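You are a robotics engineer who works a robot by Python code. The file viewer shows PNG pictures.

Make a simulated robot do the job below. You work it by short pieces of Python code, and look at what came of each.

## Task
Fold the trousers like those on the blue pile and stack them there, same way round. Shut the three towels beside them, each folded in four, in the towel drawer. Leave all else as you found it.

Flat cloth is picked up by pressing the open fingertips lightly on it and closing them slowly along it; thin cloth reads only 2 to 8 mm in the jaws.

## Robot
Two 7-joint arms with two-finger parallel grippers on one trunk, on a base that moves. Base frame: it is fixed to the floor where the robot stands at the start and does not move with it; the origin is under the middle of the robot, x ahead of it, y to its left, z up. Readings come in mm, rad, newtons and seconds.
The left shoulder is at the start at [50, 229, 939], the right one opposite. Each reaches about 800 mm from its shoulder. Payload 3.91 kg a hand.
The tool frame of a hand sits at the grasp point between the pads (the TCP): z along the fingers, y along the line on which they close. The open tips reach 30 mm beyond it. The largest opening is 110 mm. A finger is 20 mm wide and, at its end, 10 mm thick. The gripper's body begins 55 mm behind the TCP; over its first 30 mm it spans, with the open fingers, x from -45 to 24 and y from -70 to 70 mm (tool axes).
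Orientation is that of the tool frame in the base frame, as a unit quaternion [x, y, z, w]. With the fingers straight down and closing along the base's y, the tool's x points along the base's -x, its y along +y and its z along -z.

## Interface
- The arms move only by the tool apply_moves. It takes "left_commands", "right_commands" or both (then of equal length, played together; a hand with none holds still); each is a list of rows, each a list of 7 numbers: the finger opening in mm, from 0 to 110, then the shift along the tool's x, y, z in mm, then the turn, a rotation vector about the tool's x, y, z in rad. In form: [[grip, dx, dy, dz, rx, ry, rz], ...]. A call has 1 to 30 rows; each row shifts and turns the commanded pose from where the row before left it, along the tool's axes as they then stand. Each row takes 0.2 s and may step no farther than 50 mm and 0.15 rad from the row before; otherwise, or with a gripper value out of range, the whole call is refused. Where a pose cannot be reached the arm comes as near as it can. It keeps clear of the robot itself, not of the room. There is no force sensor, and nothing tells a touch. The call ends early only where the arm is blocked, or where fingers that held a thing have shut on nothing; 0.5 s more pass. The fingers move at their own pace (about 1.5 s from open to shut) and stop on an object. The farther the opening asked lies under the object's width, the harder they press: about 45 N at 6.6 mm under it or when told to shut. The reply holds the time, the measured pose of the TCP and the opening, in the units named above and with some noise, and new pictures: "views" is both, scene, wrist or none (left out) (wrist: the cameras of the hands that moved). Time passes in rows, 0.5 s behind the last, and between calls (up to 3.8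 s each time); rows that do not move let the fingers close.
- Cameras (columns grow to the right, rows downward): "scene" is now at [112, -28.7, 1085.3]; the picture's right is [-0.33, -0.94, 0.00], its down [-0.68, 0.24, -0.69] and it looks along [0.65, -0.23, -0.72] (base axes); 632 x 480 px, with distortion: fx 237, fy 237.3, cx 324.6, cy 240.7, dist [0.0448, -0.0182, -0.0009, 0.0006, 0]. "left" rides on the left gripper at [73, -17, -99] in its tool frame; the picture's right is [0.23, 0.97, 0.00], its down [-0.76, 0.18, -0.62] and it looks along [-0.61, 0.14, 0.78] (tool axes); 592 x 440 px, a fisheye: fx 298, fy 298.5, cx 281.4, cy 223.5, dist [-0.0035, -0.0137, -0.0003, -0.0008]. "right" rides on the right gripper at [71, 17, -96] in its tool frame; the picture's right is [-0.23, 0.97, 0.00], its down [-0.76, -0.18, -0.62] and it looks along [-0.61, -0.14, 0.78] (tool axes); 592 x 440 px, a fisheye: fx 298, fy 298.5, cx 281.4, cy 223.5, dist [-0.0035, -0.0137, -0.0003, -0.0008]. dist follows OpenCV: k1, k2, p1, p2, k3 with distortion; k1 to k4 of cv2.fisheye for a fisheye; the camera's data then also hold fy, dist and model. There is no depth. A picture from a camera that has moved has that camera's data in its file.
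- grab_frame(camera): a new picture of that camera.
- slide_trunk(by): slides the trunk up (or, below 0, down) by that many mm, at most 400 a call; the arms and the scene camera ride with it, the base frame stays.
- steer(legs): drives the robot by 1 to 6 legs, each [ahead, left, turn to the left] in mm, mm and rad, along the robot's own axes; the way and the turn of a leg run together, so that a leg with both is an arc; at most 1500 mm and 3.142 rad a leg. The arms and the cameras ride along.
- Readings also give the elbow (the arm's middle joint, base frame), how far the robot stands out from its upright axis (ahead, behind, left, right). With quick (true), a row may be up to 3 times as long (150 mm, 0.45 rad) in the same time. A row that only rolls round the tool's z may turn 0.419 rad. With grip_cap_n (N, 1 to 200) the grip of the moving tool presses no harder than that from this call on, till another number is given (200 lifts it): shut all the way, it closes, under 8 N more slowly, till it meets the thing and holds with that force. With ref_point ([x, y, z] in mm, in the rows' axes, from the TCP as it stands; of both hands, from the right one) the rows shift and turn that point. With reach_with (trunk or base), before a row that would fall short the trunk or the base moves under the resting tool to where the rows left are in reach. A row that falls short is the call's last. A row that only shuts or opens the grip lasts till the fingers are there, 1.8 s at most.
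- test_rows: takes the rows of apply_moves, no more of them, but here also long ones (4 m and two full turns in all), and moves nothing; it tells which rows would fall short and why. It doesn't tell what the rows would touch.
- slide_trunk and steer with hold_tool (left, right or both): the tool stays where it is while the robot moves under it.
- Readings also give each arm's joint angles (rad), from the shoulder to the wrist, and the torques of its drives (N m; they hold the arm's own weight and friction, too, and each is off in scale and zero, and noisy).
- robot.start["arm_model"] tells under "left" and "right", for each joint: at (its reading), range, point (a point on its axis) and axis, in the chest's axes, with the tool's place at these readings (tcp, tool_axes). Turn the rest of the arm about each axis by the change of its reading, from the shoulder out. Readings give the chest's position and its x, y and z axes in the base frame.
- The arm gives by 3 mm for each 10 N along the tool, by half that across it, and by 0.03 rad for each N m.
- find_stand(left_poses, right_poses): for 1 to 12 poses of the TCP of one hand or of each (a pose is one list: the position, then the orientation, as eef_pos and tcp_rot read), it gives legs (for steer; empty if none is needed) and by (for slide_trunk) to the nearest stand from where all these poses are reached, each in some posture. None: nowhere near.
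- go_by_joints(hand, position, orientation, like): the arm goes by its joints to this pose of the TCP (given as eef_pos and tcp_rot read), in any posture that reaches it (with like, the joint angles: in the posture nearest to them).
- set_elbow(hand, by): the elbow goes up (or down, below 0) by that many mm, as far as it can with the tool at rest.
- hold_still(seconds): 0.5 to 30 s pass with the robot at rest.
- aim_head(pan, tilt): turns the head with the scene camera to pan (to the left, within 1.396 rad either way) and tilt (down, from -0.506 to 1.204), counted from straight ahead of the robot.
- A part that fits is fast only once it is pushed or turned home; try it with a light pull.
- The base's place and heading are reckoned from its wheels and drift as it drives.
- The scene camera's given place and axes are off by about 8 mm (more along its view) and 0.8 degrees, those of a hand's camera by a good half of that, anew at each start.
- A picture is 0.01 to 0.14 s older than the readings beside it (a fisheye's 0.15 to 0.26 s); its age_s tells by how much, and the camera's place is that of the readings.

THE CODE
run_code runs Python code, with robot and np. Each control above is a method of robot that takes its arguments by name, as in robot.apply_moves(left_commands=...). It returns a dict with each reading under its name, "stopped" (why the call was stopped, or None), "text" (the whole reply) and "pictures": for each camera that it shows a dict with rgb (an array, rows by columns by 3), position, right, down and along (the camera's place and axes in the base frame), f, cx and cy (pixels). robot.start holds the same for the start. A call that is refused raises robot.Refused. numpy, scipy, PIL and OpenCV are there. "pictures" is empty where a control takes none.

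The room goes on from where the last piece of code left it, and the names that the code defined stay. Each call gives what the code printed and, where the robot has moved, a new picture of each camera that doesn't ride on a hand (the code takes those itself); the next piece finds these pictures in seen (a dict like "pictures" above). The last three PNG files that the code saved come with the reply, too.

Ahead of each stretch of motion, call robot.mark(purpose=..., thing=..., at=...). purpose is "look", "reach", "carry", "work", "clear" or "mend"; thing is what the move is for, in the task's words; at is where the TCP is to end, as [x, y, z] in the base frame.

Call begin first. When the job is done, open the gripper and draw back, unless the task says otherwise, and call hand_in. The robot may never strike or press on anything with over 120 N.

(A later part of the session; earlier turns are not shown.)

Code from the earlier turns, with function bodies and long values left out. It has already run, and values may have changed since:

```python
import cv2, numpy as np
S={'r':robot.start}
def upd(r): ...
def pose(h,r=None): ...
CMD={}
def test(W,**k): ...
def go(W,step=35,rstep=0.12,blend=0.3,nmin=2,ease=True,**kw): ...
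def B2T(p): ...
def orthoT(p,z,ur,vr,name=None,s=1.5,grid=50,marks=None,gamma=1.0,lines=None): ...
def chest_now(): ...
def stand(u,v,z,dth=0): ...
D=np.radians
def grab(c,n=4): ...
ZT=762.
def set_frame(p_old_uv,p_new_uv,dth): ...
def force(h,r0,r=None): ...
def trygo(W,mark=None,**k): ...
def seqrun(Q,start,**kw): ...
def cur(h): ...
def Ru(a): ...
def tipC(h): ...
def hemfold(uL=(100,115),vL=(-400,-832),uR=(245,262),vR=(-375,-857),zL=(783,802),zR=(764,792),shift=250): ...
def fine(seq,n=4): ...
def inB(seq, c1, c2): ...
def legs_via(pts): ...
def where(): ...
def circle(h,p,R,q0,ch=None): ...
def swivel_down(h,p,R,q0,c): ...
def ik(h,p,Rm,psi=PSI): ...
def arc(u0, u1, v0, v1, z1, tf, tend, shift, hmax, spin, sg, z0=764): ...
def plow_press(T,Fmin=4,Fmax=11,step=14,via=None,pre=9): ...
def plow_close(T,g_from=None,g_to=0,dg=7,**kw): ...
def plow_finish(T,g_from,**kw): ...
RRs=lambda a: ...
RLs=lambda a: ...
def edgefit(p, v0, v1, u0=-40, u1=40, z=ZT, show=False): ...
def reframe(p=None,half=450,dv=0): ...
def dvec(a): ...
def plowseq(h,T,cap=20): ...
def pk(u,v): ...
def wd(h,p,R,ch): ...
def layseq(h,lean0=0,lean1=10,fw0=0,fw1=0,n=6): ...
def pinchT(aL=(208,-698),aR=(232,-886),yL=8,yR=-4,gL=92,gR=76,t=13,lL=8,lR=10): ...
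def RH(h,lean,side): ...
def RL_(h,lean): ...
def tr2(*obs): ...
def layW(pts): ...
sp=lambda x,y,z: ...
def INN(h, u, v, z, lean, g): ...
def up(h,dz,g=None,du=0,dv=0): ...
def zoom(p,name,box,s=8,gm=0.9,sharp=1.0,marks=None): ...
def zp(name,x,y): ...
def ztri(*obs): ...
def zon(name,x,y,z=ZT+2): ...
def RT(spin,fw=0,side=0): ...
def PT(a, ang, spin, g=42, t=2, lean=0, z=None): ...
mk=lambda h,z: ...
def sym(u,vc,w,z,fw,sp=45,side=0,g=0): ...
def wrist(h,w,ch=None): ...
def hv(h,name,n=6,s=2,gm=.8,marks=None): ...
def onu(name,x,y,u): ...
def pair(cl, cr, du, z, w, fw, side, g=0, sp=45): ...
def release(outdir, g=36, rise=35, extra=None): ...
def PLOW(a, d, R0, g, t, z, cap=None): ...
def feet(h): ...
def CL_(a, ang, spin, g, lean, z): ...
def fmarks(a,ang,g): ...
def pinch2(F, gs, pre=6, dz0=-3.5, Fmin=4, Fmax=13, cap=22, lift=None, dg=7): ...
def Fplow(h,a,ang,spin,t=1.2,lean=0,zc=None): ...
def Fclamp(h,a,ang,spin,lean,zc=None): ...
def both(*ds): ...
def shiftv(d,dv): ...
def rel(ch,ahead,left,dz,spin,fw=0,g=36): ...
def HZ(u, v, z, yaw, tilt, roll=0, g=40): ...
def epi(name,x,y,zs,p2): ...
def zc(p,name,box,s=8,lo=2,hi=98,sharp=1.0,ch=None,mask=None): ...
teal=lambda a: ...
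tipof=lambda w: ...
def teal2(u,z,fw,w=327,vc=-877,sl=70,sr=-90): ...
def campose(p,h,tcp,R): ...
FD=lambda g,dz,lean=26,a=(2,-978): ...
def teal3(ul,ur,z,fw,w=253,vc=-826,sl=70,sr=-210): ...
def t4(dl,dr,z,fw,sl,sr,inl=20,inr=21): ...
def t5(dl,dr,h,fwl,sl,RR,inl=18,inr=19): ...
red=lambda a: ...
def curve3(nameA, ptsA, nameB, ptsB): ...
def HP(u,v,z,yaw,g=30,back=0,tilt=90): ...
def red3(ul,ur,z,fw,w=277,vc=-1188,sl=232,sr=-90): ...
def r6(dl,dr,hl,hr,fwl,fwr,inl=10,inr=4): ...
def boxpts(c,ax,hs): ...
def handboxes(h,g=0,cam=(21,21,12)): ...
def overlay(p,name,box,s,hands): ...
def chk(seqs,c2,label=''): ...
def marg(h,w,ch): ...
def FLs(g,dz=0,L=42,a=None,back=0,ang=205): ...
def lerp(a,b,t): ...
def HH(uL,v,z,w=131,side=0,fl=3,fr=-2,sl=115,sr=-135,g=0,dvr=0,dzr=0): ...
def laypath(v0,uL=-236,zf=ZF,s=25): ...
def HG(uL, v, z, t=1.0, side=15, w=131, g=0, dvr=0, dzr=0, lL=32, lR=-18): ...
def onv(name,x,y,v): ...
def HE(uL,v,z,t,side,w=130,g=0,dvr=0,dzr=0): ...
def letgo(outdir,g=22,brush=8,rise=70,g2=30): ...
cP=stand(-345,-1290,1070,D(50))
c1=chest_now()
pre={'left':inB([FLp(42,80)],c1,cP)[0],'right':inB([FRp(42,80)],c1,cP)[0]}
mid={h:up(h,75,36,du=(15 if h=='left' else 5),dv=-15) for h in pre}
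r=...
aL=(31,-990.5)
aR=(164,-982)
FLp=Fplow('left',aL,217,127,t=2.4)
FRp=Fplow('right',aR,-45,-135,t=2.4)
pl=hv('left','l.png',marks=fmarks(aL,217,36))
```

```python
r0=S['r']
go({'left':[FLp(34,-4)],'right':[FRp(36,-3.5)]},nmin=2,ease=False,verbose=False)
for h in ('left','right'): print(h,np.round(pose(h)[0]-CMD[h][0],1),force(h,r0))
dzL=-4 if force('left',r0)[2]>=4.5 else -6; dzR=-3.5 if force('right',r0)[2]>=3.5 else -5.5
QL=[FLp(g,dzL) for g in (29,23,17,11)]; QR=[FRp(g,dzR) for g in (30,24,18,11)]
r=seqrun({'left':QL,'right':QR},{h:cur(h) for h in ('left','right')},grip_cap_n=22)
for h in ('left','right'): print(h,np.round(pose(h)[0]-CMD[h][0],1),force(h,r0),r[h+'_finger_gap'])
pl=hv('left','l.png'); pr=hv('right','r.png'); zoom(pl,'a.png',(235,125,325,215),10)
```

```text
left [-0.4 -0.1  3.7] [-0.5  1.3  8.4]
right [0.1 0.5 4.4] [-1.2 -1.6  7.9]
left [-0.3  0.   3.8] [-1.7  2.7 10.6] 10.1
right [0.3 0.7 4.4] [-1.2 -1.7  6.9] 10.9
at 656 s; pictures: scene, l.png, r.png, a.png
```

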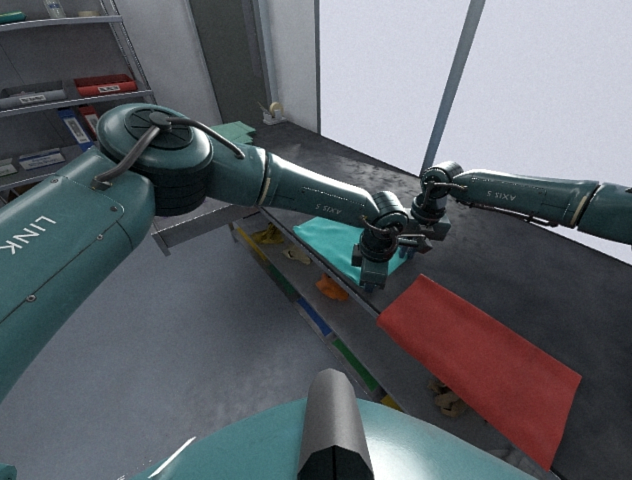

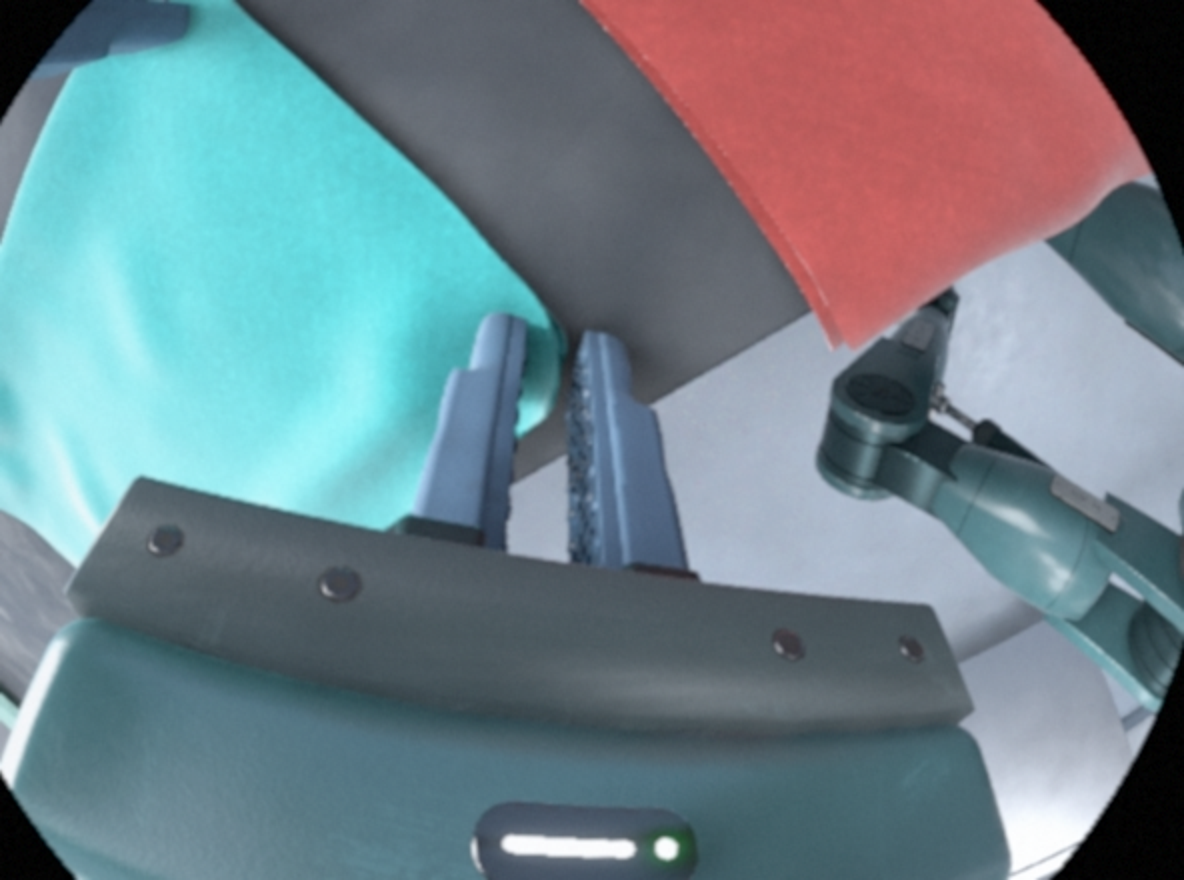

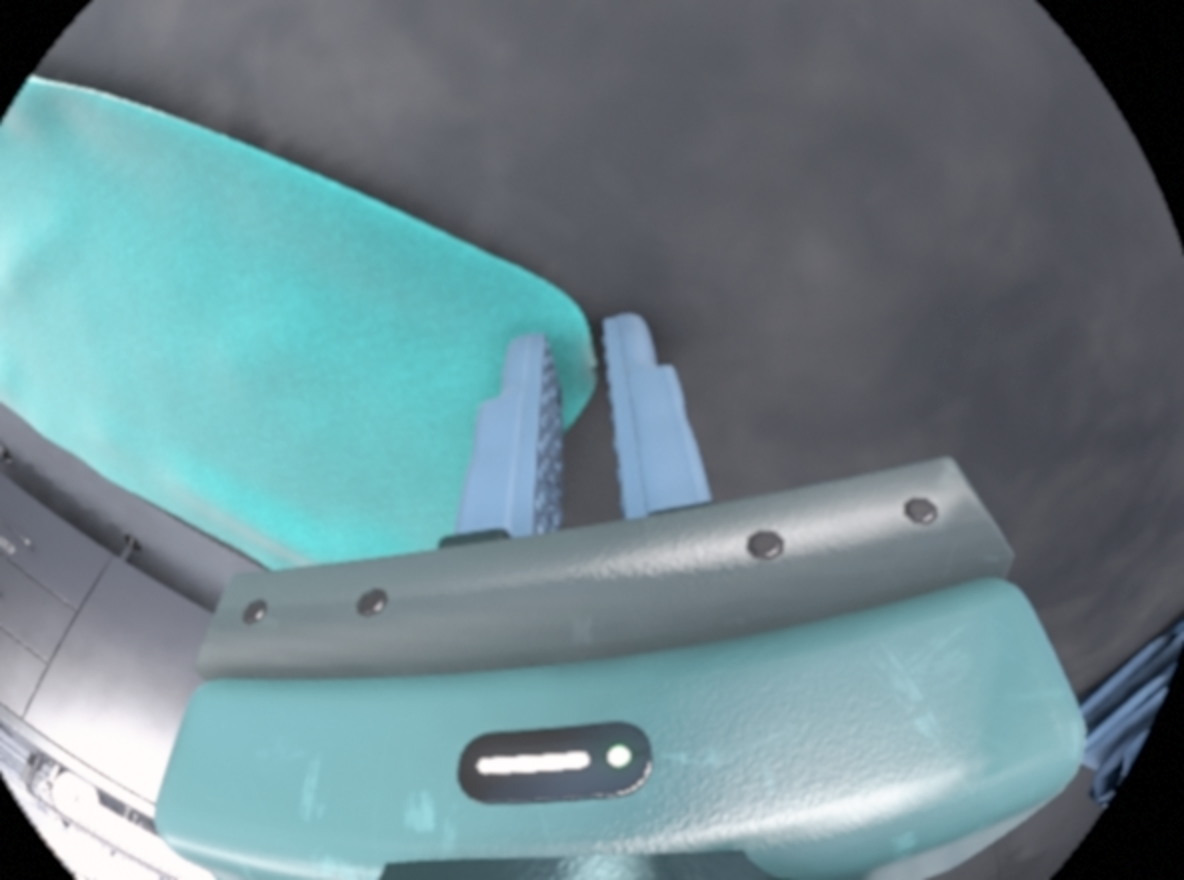

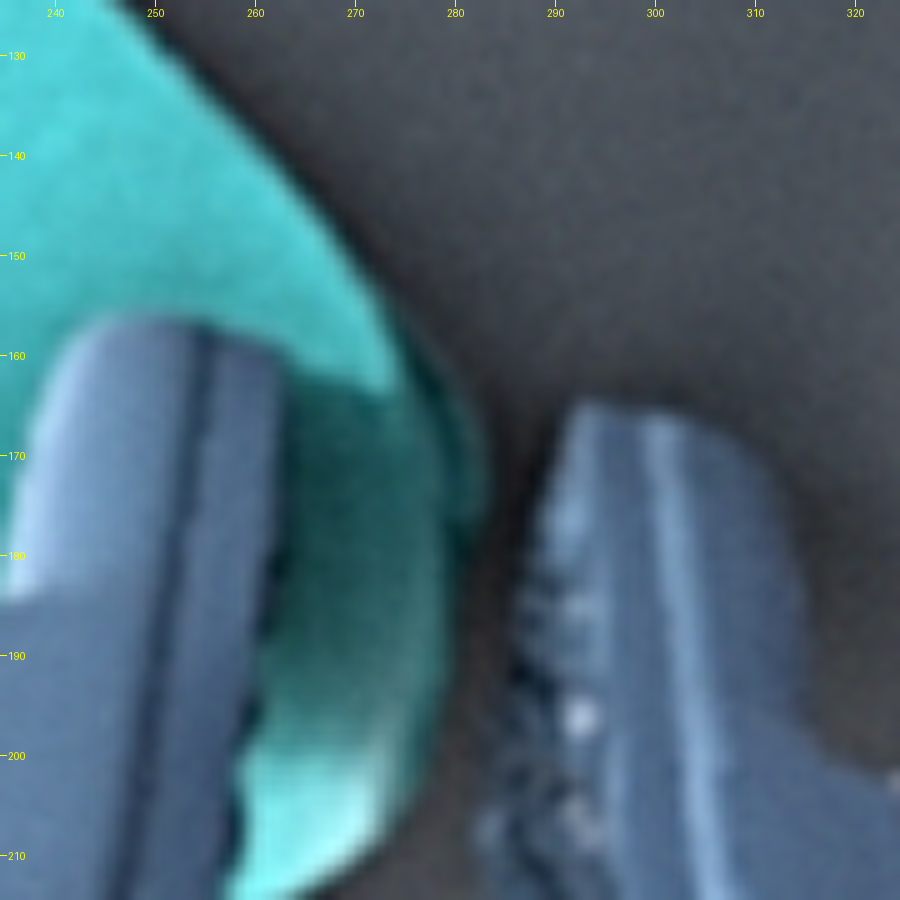

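```python
QL=[FLp(g,dzL) for g in (5,0,0)]; QR=[FRp(g,dzR) for g in (5,0,0)]
r=seqrun({'left':QL,'right':QR},{h:cur(h) for h in ('left','right')})
for h in ('left','right'): print(h,np.round(pose(h)[0]-CMD[h][0],1),force(h,r0),r[h+'_finger_gap'],tipC(h))
pl=hv('left','l.png'); pr=hv('right','r.png')
cD=stand(-345,-810,1070,D(78)); c1=chest_now()
car=HG(-228,-335,1060,w=134,lL=30,lR=-22); car1={h:inB([car[h]],c1,cD)[0] for h in car}
for h in car1: print(h,B2T(tipof(car1[h])).round(),marg(h,car1[h],c1))
w1=HH(29,-986,815,w=134,side=2,fl=10,fr=-8,sl=132,sr=-140,dvr=5); w2=HH(15,-945,925,w=134,side=8,fl=20,fr=-15,sl=138,sr=-168,dvr=-15)
test(both(w1,w2,car1),step=28)
```

```text
left [-0.8 -0.4  3.7] [-2.3  1.8  9.3] 2.3 [  28.8 -992.1  763.8]
right [0.8 0.7 4.7] [ 1.3 -1.4  7.8] 2.3 [ 166.1 -982.4  766.8]
left [ -15. -914. 1059.] 0.8768359814578832
right [ 103. -978. 1059.] 0.6922161248779741
13 rows: every row is in reach
at 657 s; pictures: scene, l.png, r.png
```

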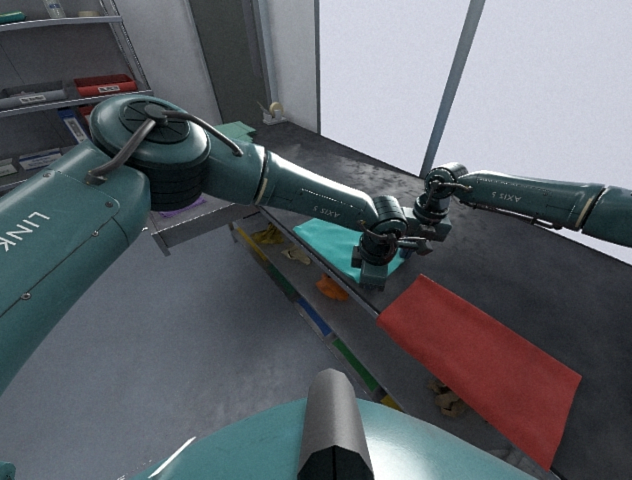

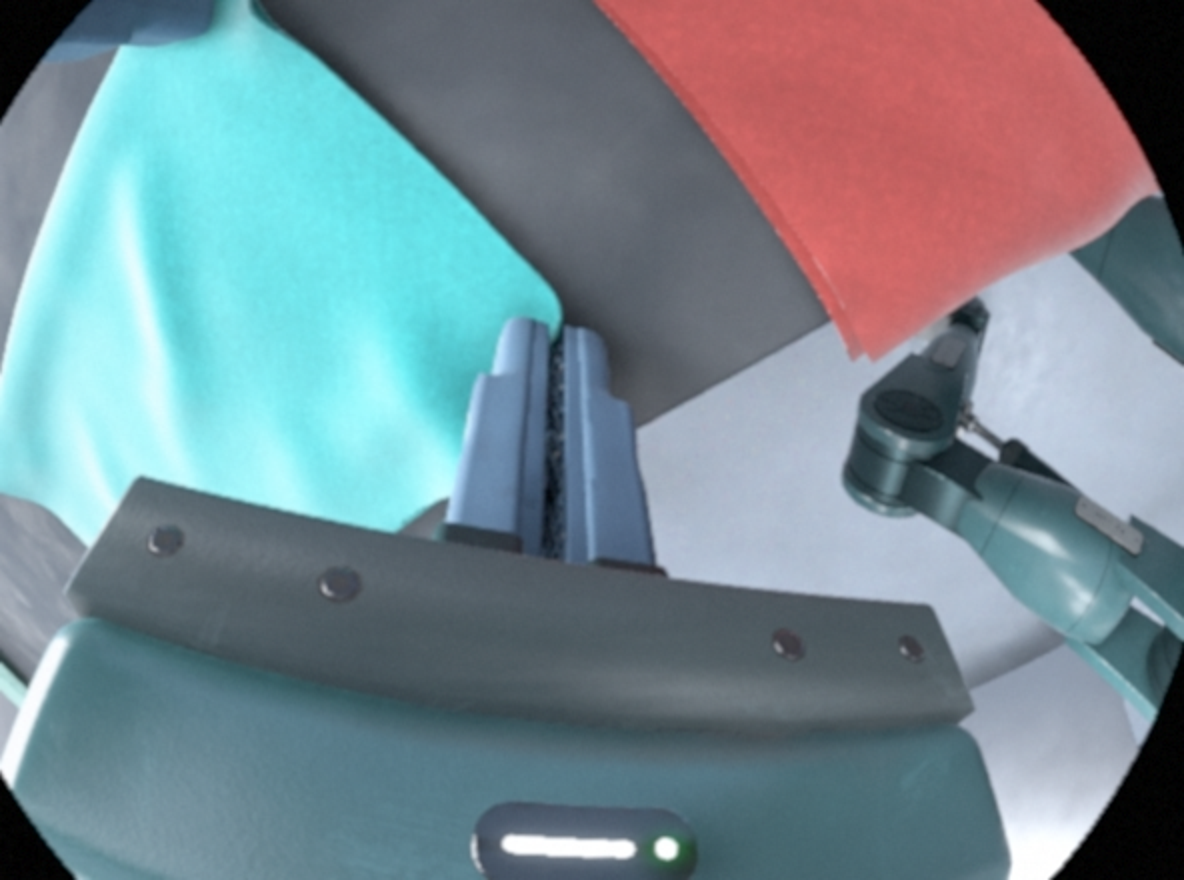

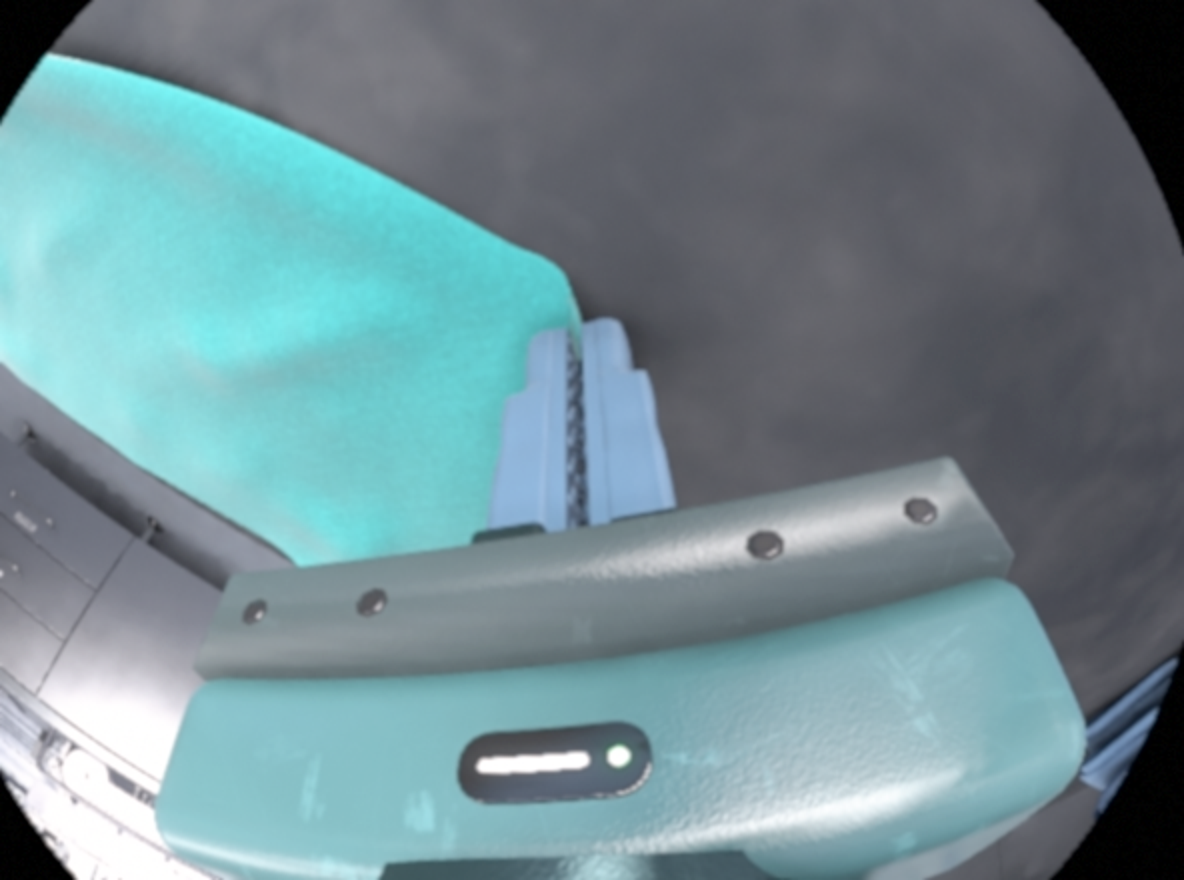

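```python
r=trygo(both(w1),mark=('carry','teal towel','left'),step=20)
print(r['left_finger_gap'],r['right_finger_gap'])
pl=hv('left','l.png'); ps=grab('scene',6); zoom(ps,'s.png',(280,190,440,320),6)
```

```text
4 rows: every row is in reach
left pos [ 471.8 -986.7  844.1] err [-0.2  0.8 -0.4] rot err 0.003 gap 2.3 q [1.843, -0.052, -2.026, 1.426, -1.332, 1.031, -0.314]
right pos [  612.6 -1015.2   844.5] err [-0.   1.1 -0.2] rot err 0.005 gap 2.3 q [1.557, 0.606, -1.667, 1.258, -1.407, 1.44, 0.808]
2.3 2.3
at 659 s; pictures: scene, l.png, s.png
```

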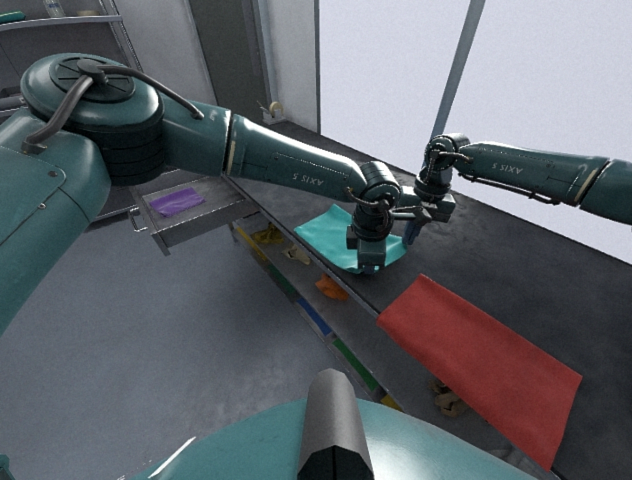

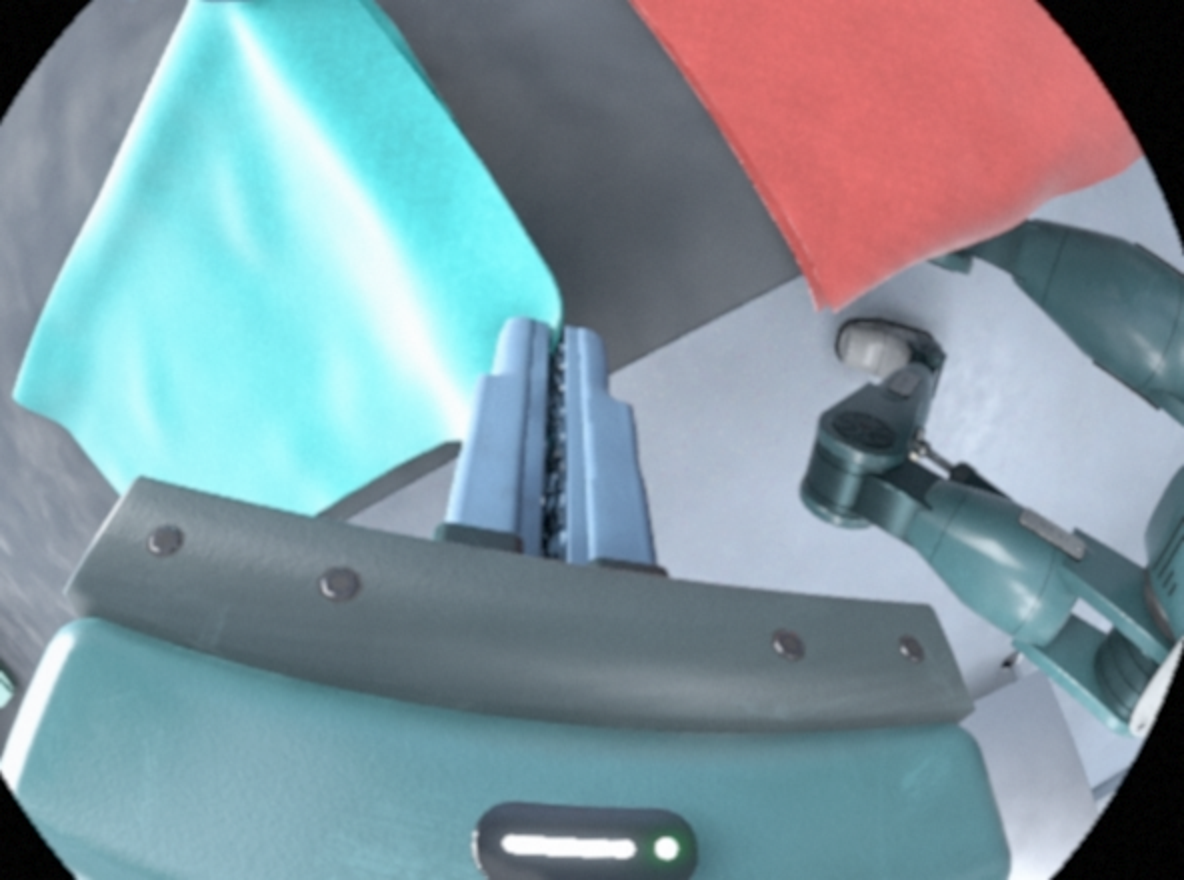

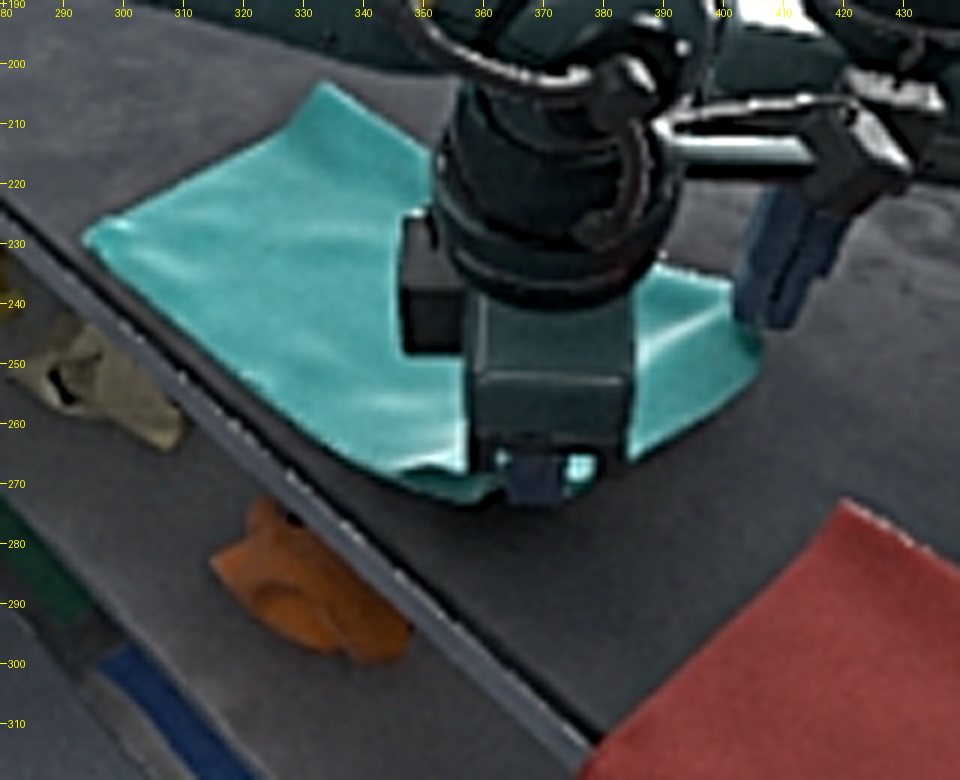

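```python
r=trygo(both(w2,car1),mark=('carry','teal towel','left'),step=28)
print(r['left_finger_gap'],r['right_finger_gap'])
if r and not r['stopped'] and min(r['left_finger_gap'],r['right_finger_gap'])>1.2:
    robot.mark(purpose='carry',thing='teal towel',at=[float(x) for x in car['left'][0]])
    r=upd(robot.steer(legs=legs_via([(-350,-1040,64),(-343,-810,78)]))); print(r['stopped'],where())
    for h in ('left','right'): CMD[h]=pose(h)
    print(tipC('left'),tipC('right'),r['left_finger_gap'],r['right_finger_gap'])
```

```text
11 rows: every row is in reach
left pos [ 435.4 -903.1 1084.5] err [0.3 0.9 0.1] rot err 0.003 gap 2.3 q [2.194, 0.456, -1.787, 1.712, -1.216, 1.03, -0.182]
right pos [  554.9 -1009.1  1086.1] err [ 0.7  0.8 -0.1] rot err 0.008 gap 2.3 q [1.936, 0.77, -1.501, 1.531, -1.154, 1.466, 2.126]
2.3 2.3
None [-341.6 -818.8   77.7 1068.8]
[-219.5 -343.7 1058.7] [ -84.7 -344.3 1059.1] 2.3 2.3
at 665 s; pictures: scene
```

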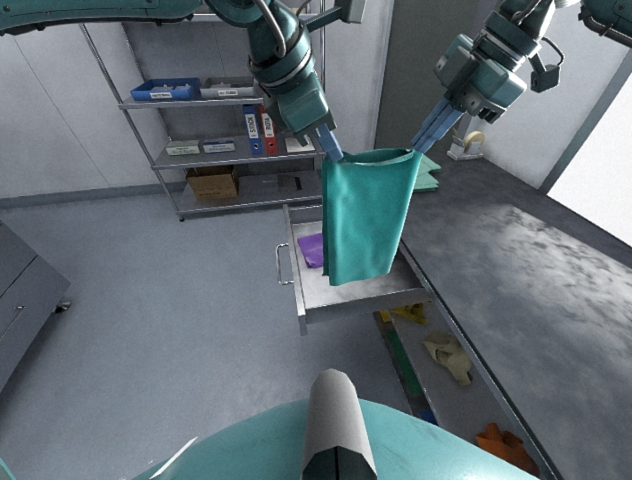

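```python
pl=hv('left','l.png'); pr=hv('right','r.png'); ps=grab('scene',6); zoom(ps,'s.png',(220,100,500,380),4)
print(edgefit(ps,-1100,250))
```

```text
(np.float64(2.3953488372093035), np.float64(-495.16279069767444), np.float64(0.00554423962381217), 43, 169)
at 668 s; pictures: l.png, r.png, s.png
```

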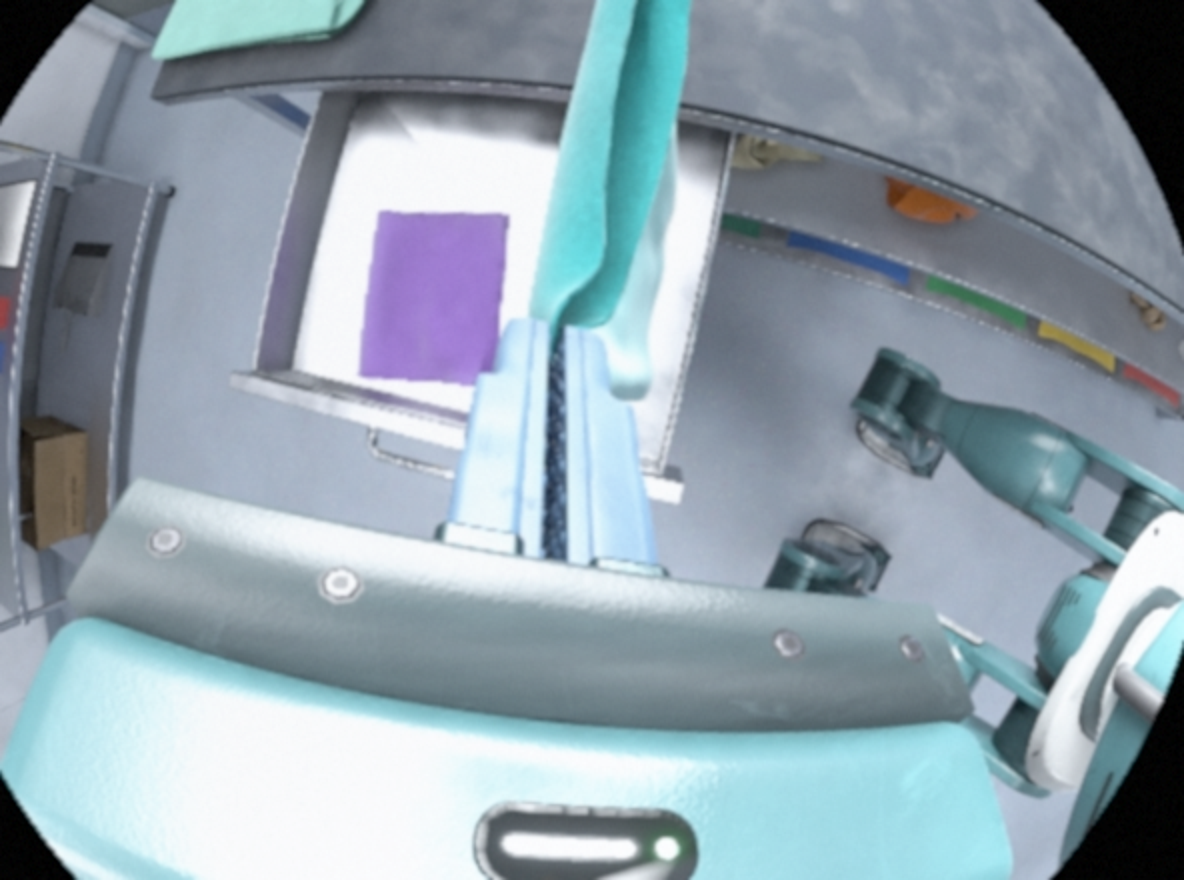

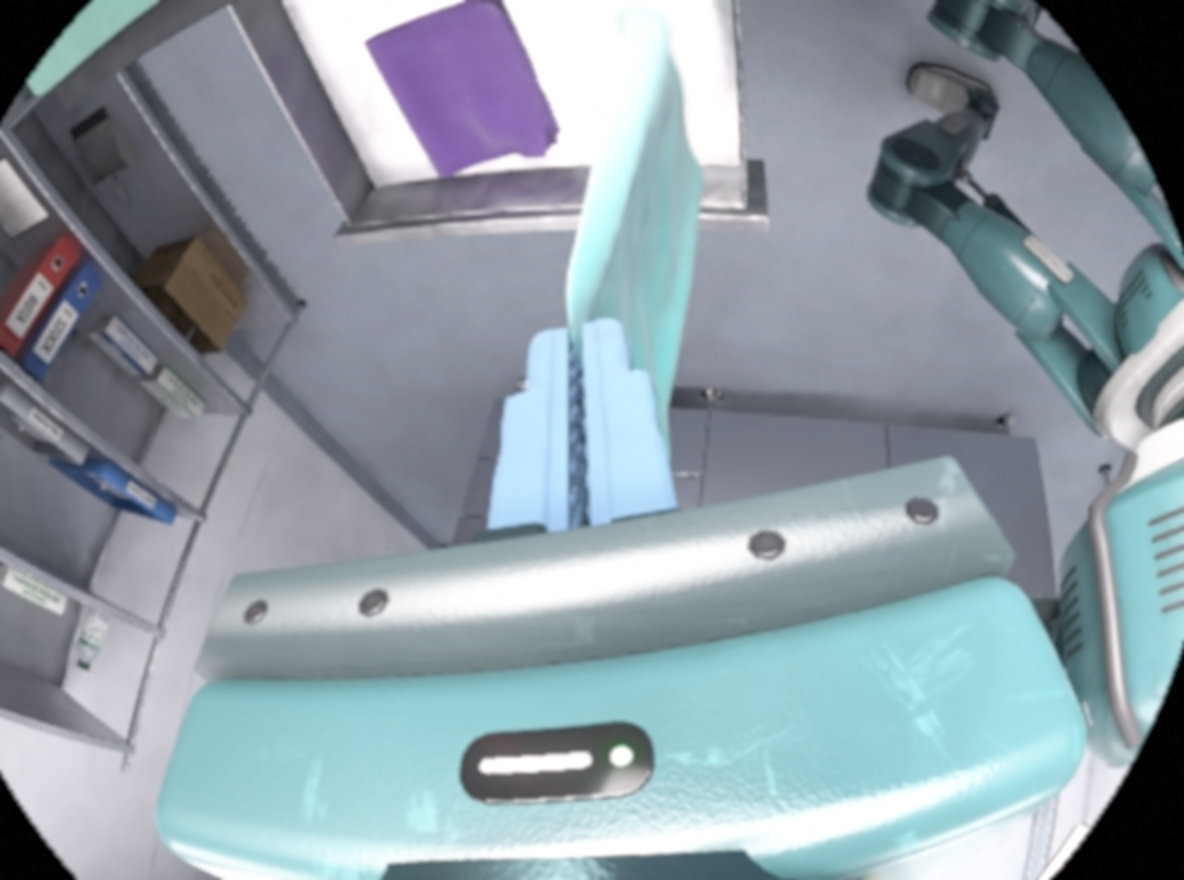

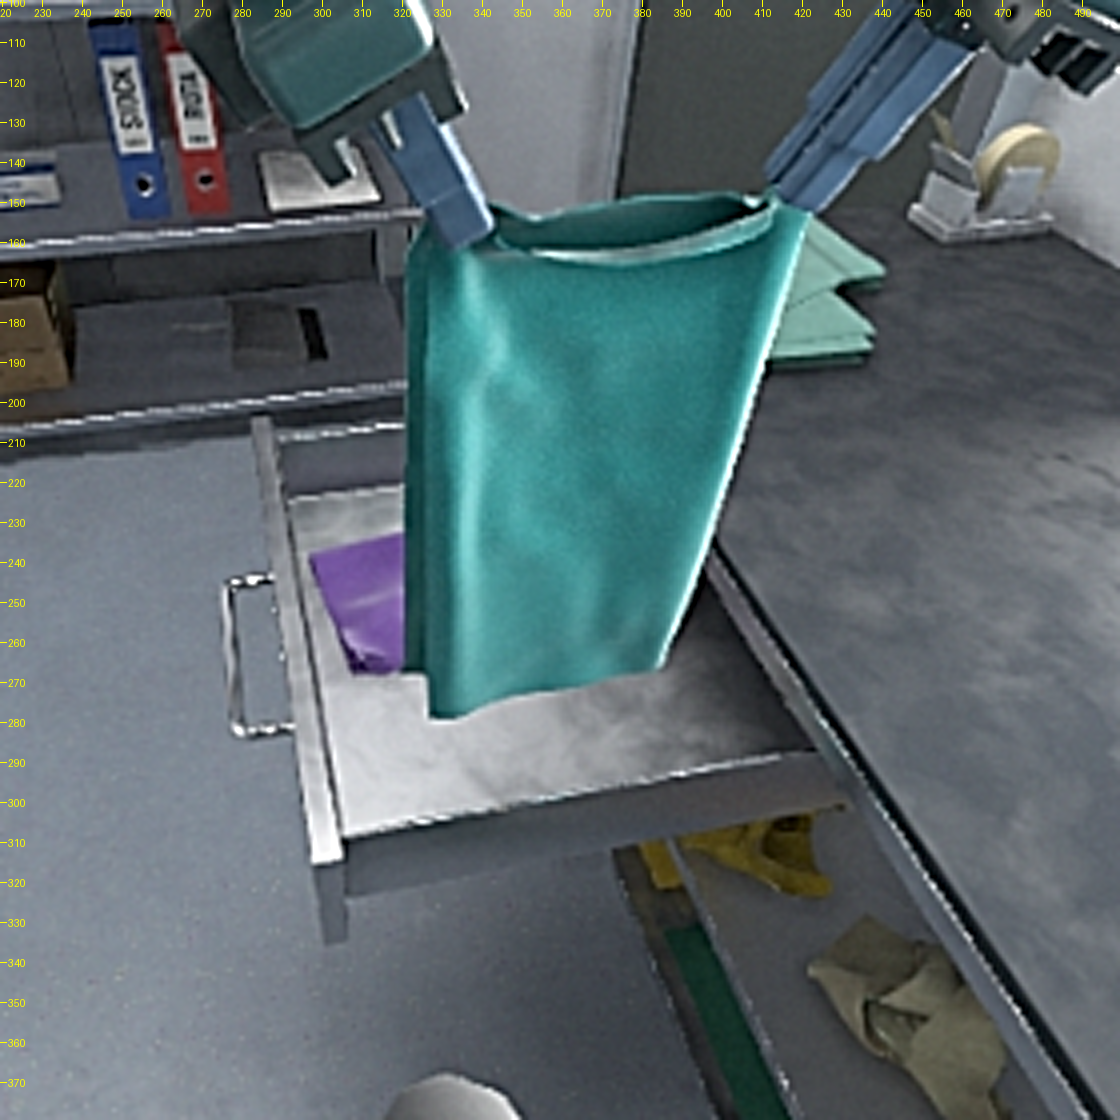

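```python
c,vm,k,n,N=edgefit(ps,-1100,250); set_frame((c,vm),(0,vm),-np.arctan(k))
def drawerpts(a,b,c_,d): 
    P=[zon('s.png',*a,724),zon('s.png',*b,724),zon('s.png',*c_,710),zon('s.png',*d,710)]; print(P); return P
P=drawerpts((311,865),(251,418),(343,837),(815,752))
dv=np.mean([P[0][1]+409.1,P[2][1]+386.4,P[3][1]+386.5]); print('dv',dv)
set_frame((0,dv),(0,0),0); P=drawerpts((311,865),(251,418),(343,837),(815,752))
print(where(),tipC('left'),tipC('right'))
print('purple',[zon('l.png',x,y,650) for x,y in ((510,215),(380,211),(359,375),(470,384))],zon('s.png',355,673,646))
print('fold bottom',ztri(('s.png',664,668),('r.png',640,10)))
print('near bulge',ztri(('s.png',430,718),('l.png',635,400)))
for z in (780,): print([zon('s.png',x,y,z) for x,y in ((403,672),(427,675),(430,718),(500,698),(580,686),(664,668))])
```

```text
[array([-318.7, -408.7,  724. ]), array([-318.,   52.,  724.]), array([-298. , -386.2,  710. ]), array([   7.5, -387.1,  710. ])]
dv 0.0
[array([-318.7, -408.7,  724. ]), array([-318.,   52.,  724.]), array([-298. , -386.2,  710. ]), array([   7.5, -387.1,  710. ])]
[-342.2 -820.7   78.  1068.8] [-222.7 -344.9 1058.7] [ -88.  -344.8 1059.1]
purple [array([ -90.3, -193. ,  650. ]), array([-102.7,  -49.5,  650. ]), array([-277.1,  -67. ,  650. ]), array([-261.4, -190.5,  650. ])] [-265.7 -204.7  646. ]
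fold bottom (array([ -89.5, -335.9,  764.2]), [[-2.5, -2.0], [4.2, -3.9]])
near bulge (array([-237.4, -354.7,  767.8]), [[0.3, 0.0], [-0.2, 0.4]])
[array([-248.6, -326.5,  780. ]), array([-235. , -331.8,  780. ]), array([-240.1, -363.9,  780. ]), array([-196.8, -358. ,  780. ]), array([-148., -359.,  780.]), array([ -94.1, -355.9,  780. ])]
at 668 s; pictures: none, as the robot has not moved
```

```python
ZF=644.
def HT(uL,v,z,t,side,w=134,g=0,dvr=0,dzr=0):
    return HH(uL,v,z,w=w,side=side,fl=4+t*26,fr=-3-t*19,sl=126+t*46,sr=-141-t*32,g=g,dvr=dvr,dzr=dzr)
path=[HT(-240,-356,1005,1,13),HT(-243,-360,948,1,12),HT(-243,-351,927,1,12),HT(-243,-300,878,.95,14),HT(-243,-197,ZF+140,.7,20)]
print([[float(round(marg(h,w[h],chest_now()),2)) for h in w] for w in path])
r=trygo(both(*path),mark=('work','fold the teal towel in four in the drawer','left'),step=17,rstep=0.1)
if r:
    print(r['left_finger_gap'],r['right_finger_gap'],tipC('left'),tipC('right'))
    pl=hv('left','l.png'); pr=hv('right','r.png'); ps=grab('scene',6); zoom(ps,'s.png',(280,190,420,320),7)
```

```text
[[0.92, 0.75], [0.89, 0.8], [0.91, 0.83], [0.95, 0.89], [0.76, 0.78]]
22 rows: every row is in reach
left pos [ 389.  -165.1  810.2] err [-0.3 -1.1  0.1] rot err 0.007 gap 2.3 q [1.676, 0.291, -2.068, 1.279, -1.573, 0.679, -0.599]
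right pos [ 537.  -201.9  810.4] err [-0.4 -1.3 -0.7] rot err 0.004 gap 2.3 q [1.45, 0.387, -1.649, 1.009, -1.477, 0.976, 1.702]
2.3 2.3 [-243.  -198.1  784.1] [-109.1 -198.5  783.3]
at 674 s; pictures: scene, l.png, r.png, s.png
```

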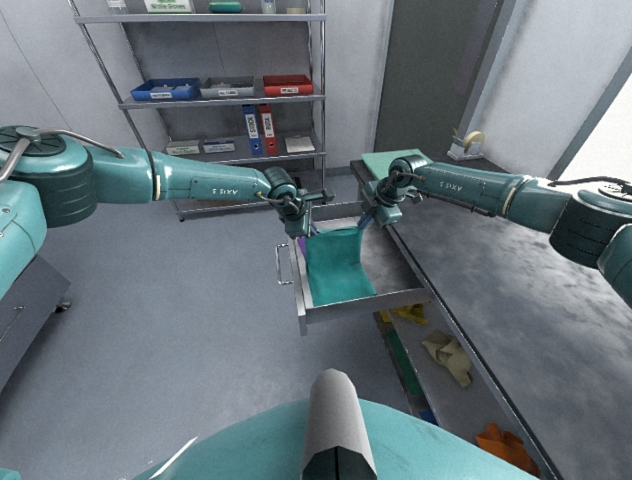

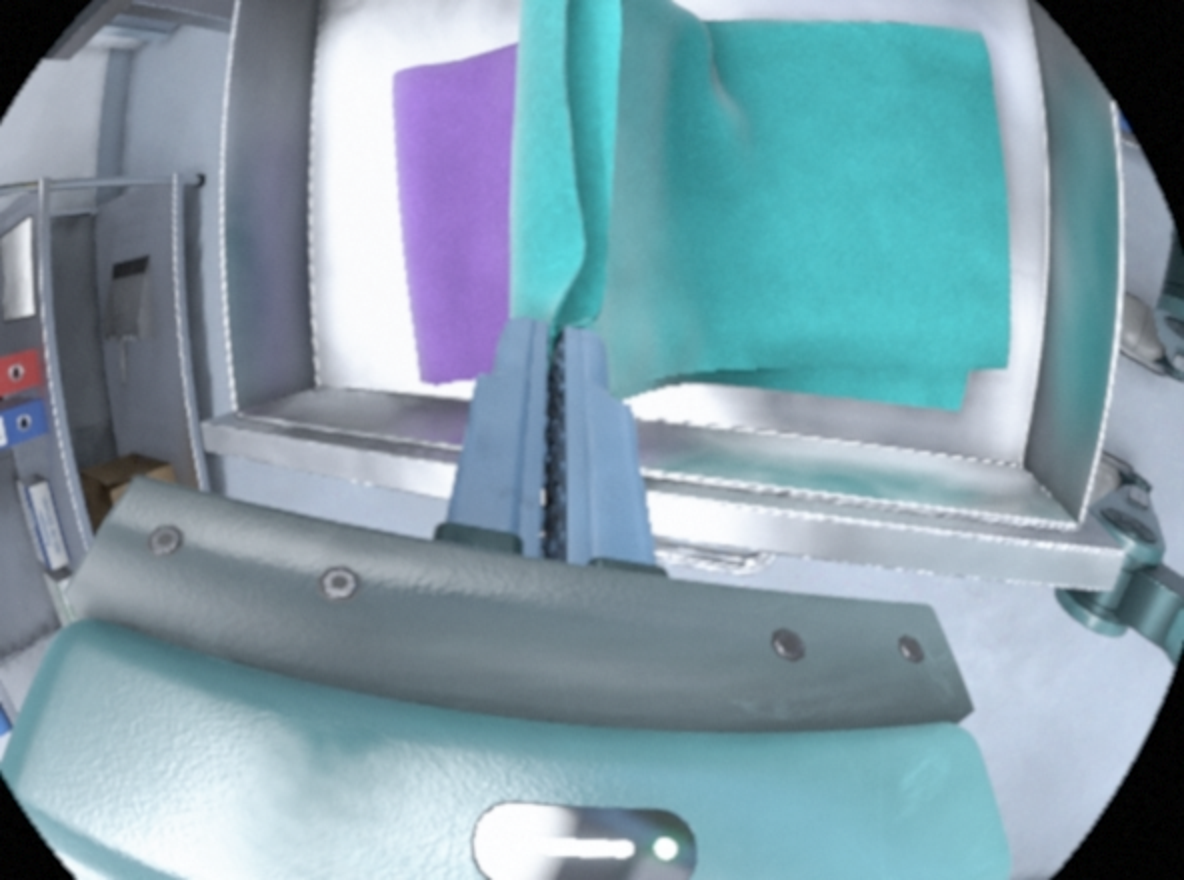

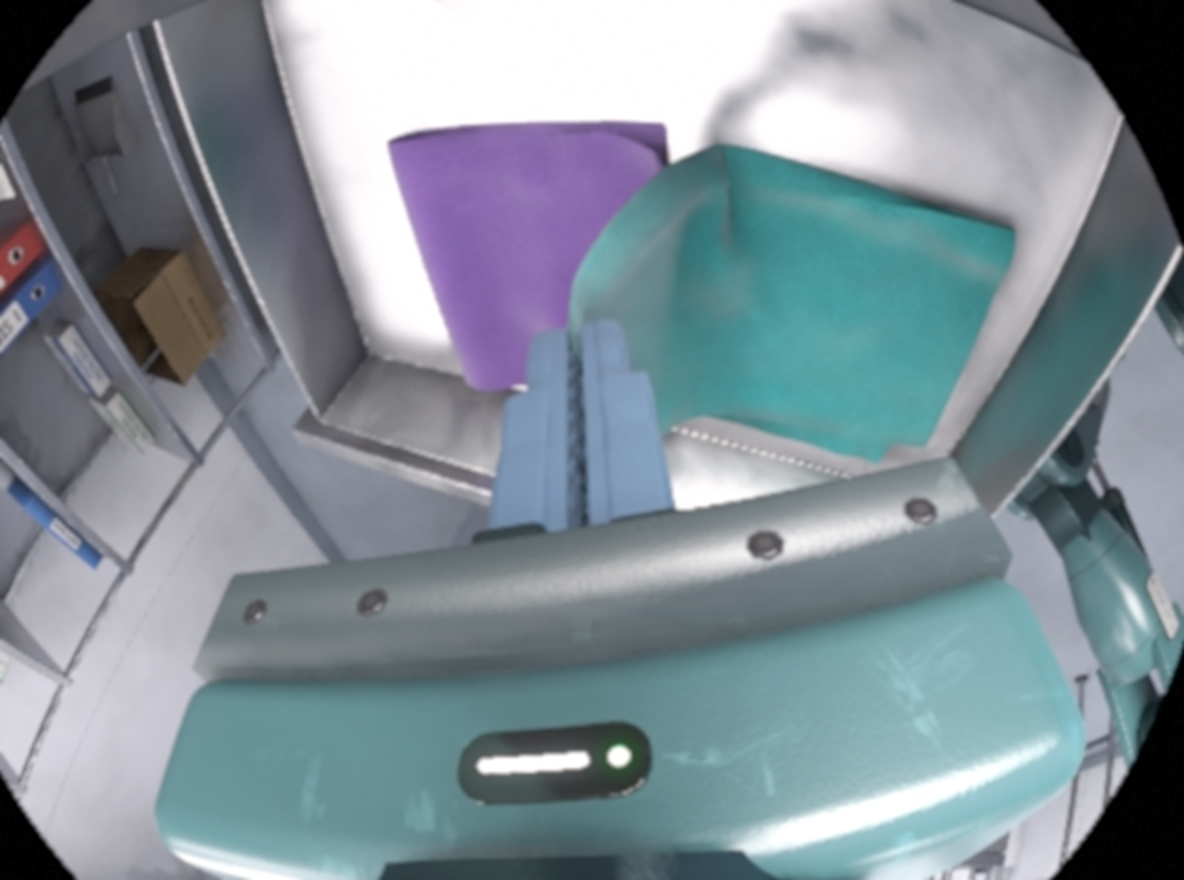

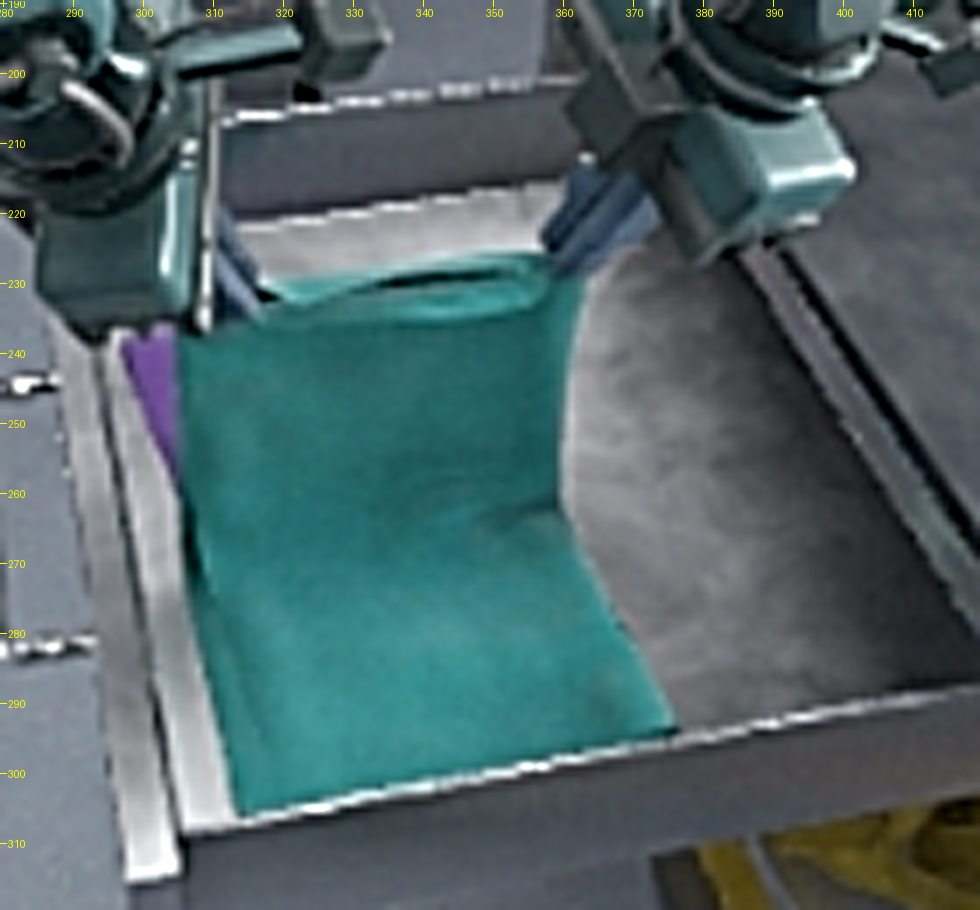

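```python
print('upper corner',ztri(('l.png',1006,368),('r.png',925,446)),zon('l.png',1006,368,647))
print('lower corner',ztri(('l.png',961,409),('r.png',879,462)),zon('l.png',961,409,646))
print('fold corner',ztri(('l.png',984,33),('r.png',1015,231)),zon('l.png',984,33,655))
print('wall',zon('l.png',1025,466,643),zon('l.png',1047,200,643),zon('l.png',316,388,643))
print('kink',ztri(('l.png',708,22),('r.png',722,145),('s.png',560,510)))
print([zon('l.png',x,y,646) for x,y in ((1008,250),(1000,130),(968,372),(800,370),(720,384),(800,392))])
orthoT(pl,647,(-320,-40),(-410,-140),'b.png',s=3,grid=25)
```

```text
upper corner (array([-245.8, -360.8,  651.9]), [[-0.1, 0.0], [0.1, 0.1]]) [-246.3 -362.9  647. ]
lower corner (array([-266.6, -339.1,  655.1]), [[-0.6, -0.0], [0.4, 0.2]]) [-268.2 -342.7  646. ]
fold corner (array([ -96.1, -345. ,  663.9]), [[-2.0, 0.1], [2.1, 1.0]]) [ -91.2 -350.3  655. ]
wall [-291.6 -384.6  643. ] [-165.2 -382.   643. ] [-291.2   25.2  643. ]
kink (array([-100.4, -218.2,  650.3]), [[-1.3, 2.3], [2.7, -0.4], [0.4, -0.5]])
[array([-193. , -359.3,  646. ]), array([-137. , -356.2,  646. ]), array([-250.9, -343.6,  646. ]), array([-259.6, -263.1,  646. ]), array([-269.8, -226.5,  646. ]), array([-269.7, -264. ,  646. ])]
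at 674 s; pictures: b.png
```

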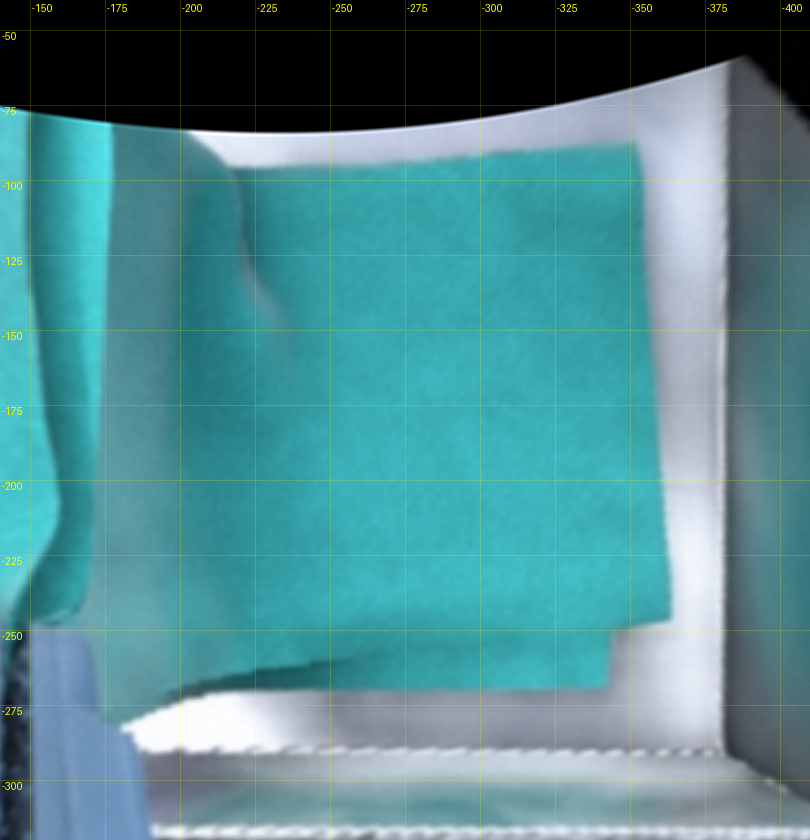

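```python
path=[HT(-246,-190,ZF+185,.75,16,dvr=-10)]
r=trygo(both(*path),mark=('mend','uneven layers of the teal towel','left'),step=12,rstep=0.1)
print(r['left_finger_gap'],r['right_finger_gap'],tipC('left'),tipC('right'))
pl=hv('left','l.png'); pr=hv('right','r.png'); orthoT(pl,647,(-320,-40),(-410,-140),'b.png',s=3,grid=25)
```

```text
5 rows: every row is in reach
left pos [ 387.9 -155.8  856. ] err [ 0.2 -1.5  0.6] rot err 0.005 gap 2.3 q [1.703, 0.326, -1.96, 1.227, -1.4, 0.801, -0.766]
right pos [ 534.  -201.7  857.2] err [-0.9 -0.7  0.7] rot err 0.005 gap 2.3 q [1.522, 0.363, -1.611, 0.962, -1.4, 1.127, 1.698]
2.3 2.3 [-245.4 -191.3  829.6] [-112.6 -200.9  829.6]
at 675 s; pictures: scene, l.png, r.png, b.png
```

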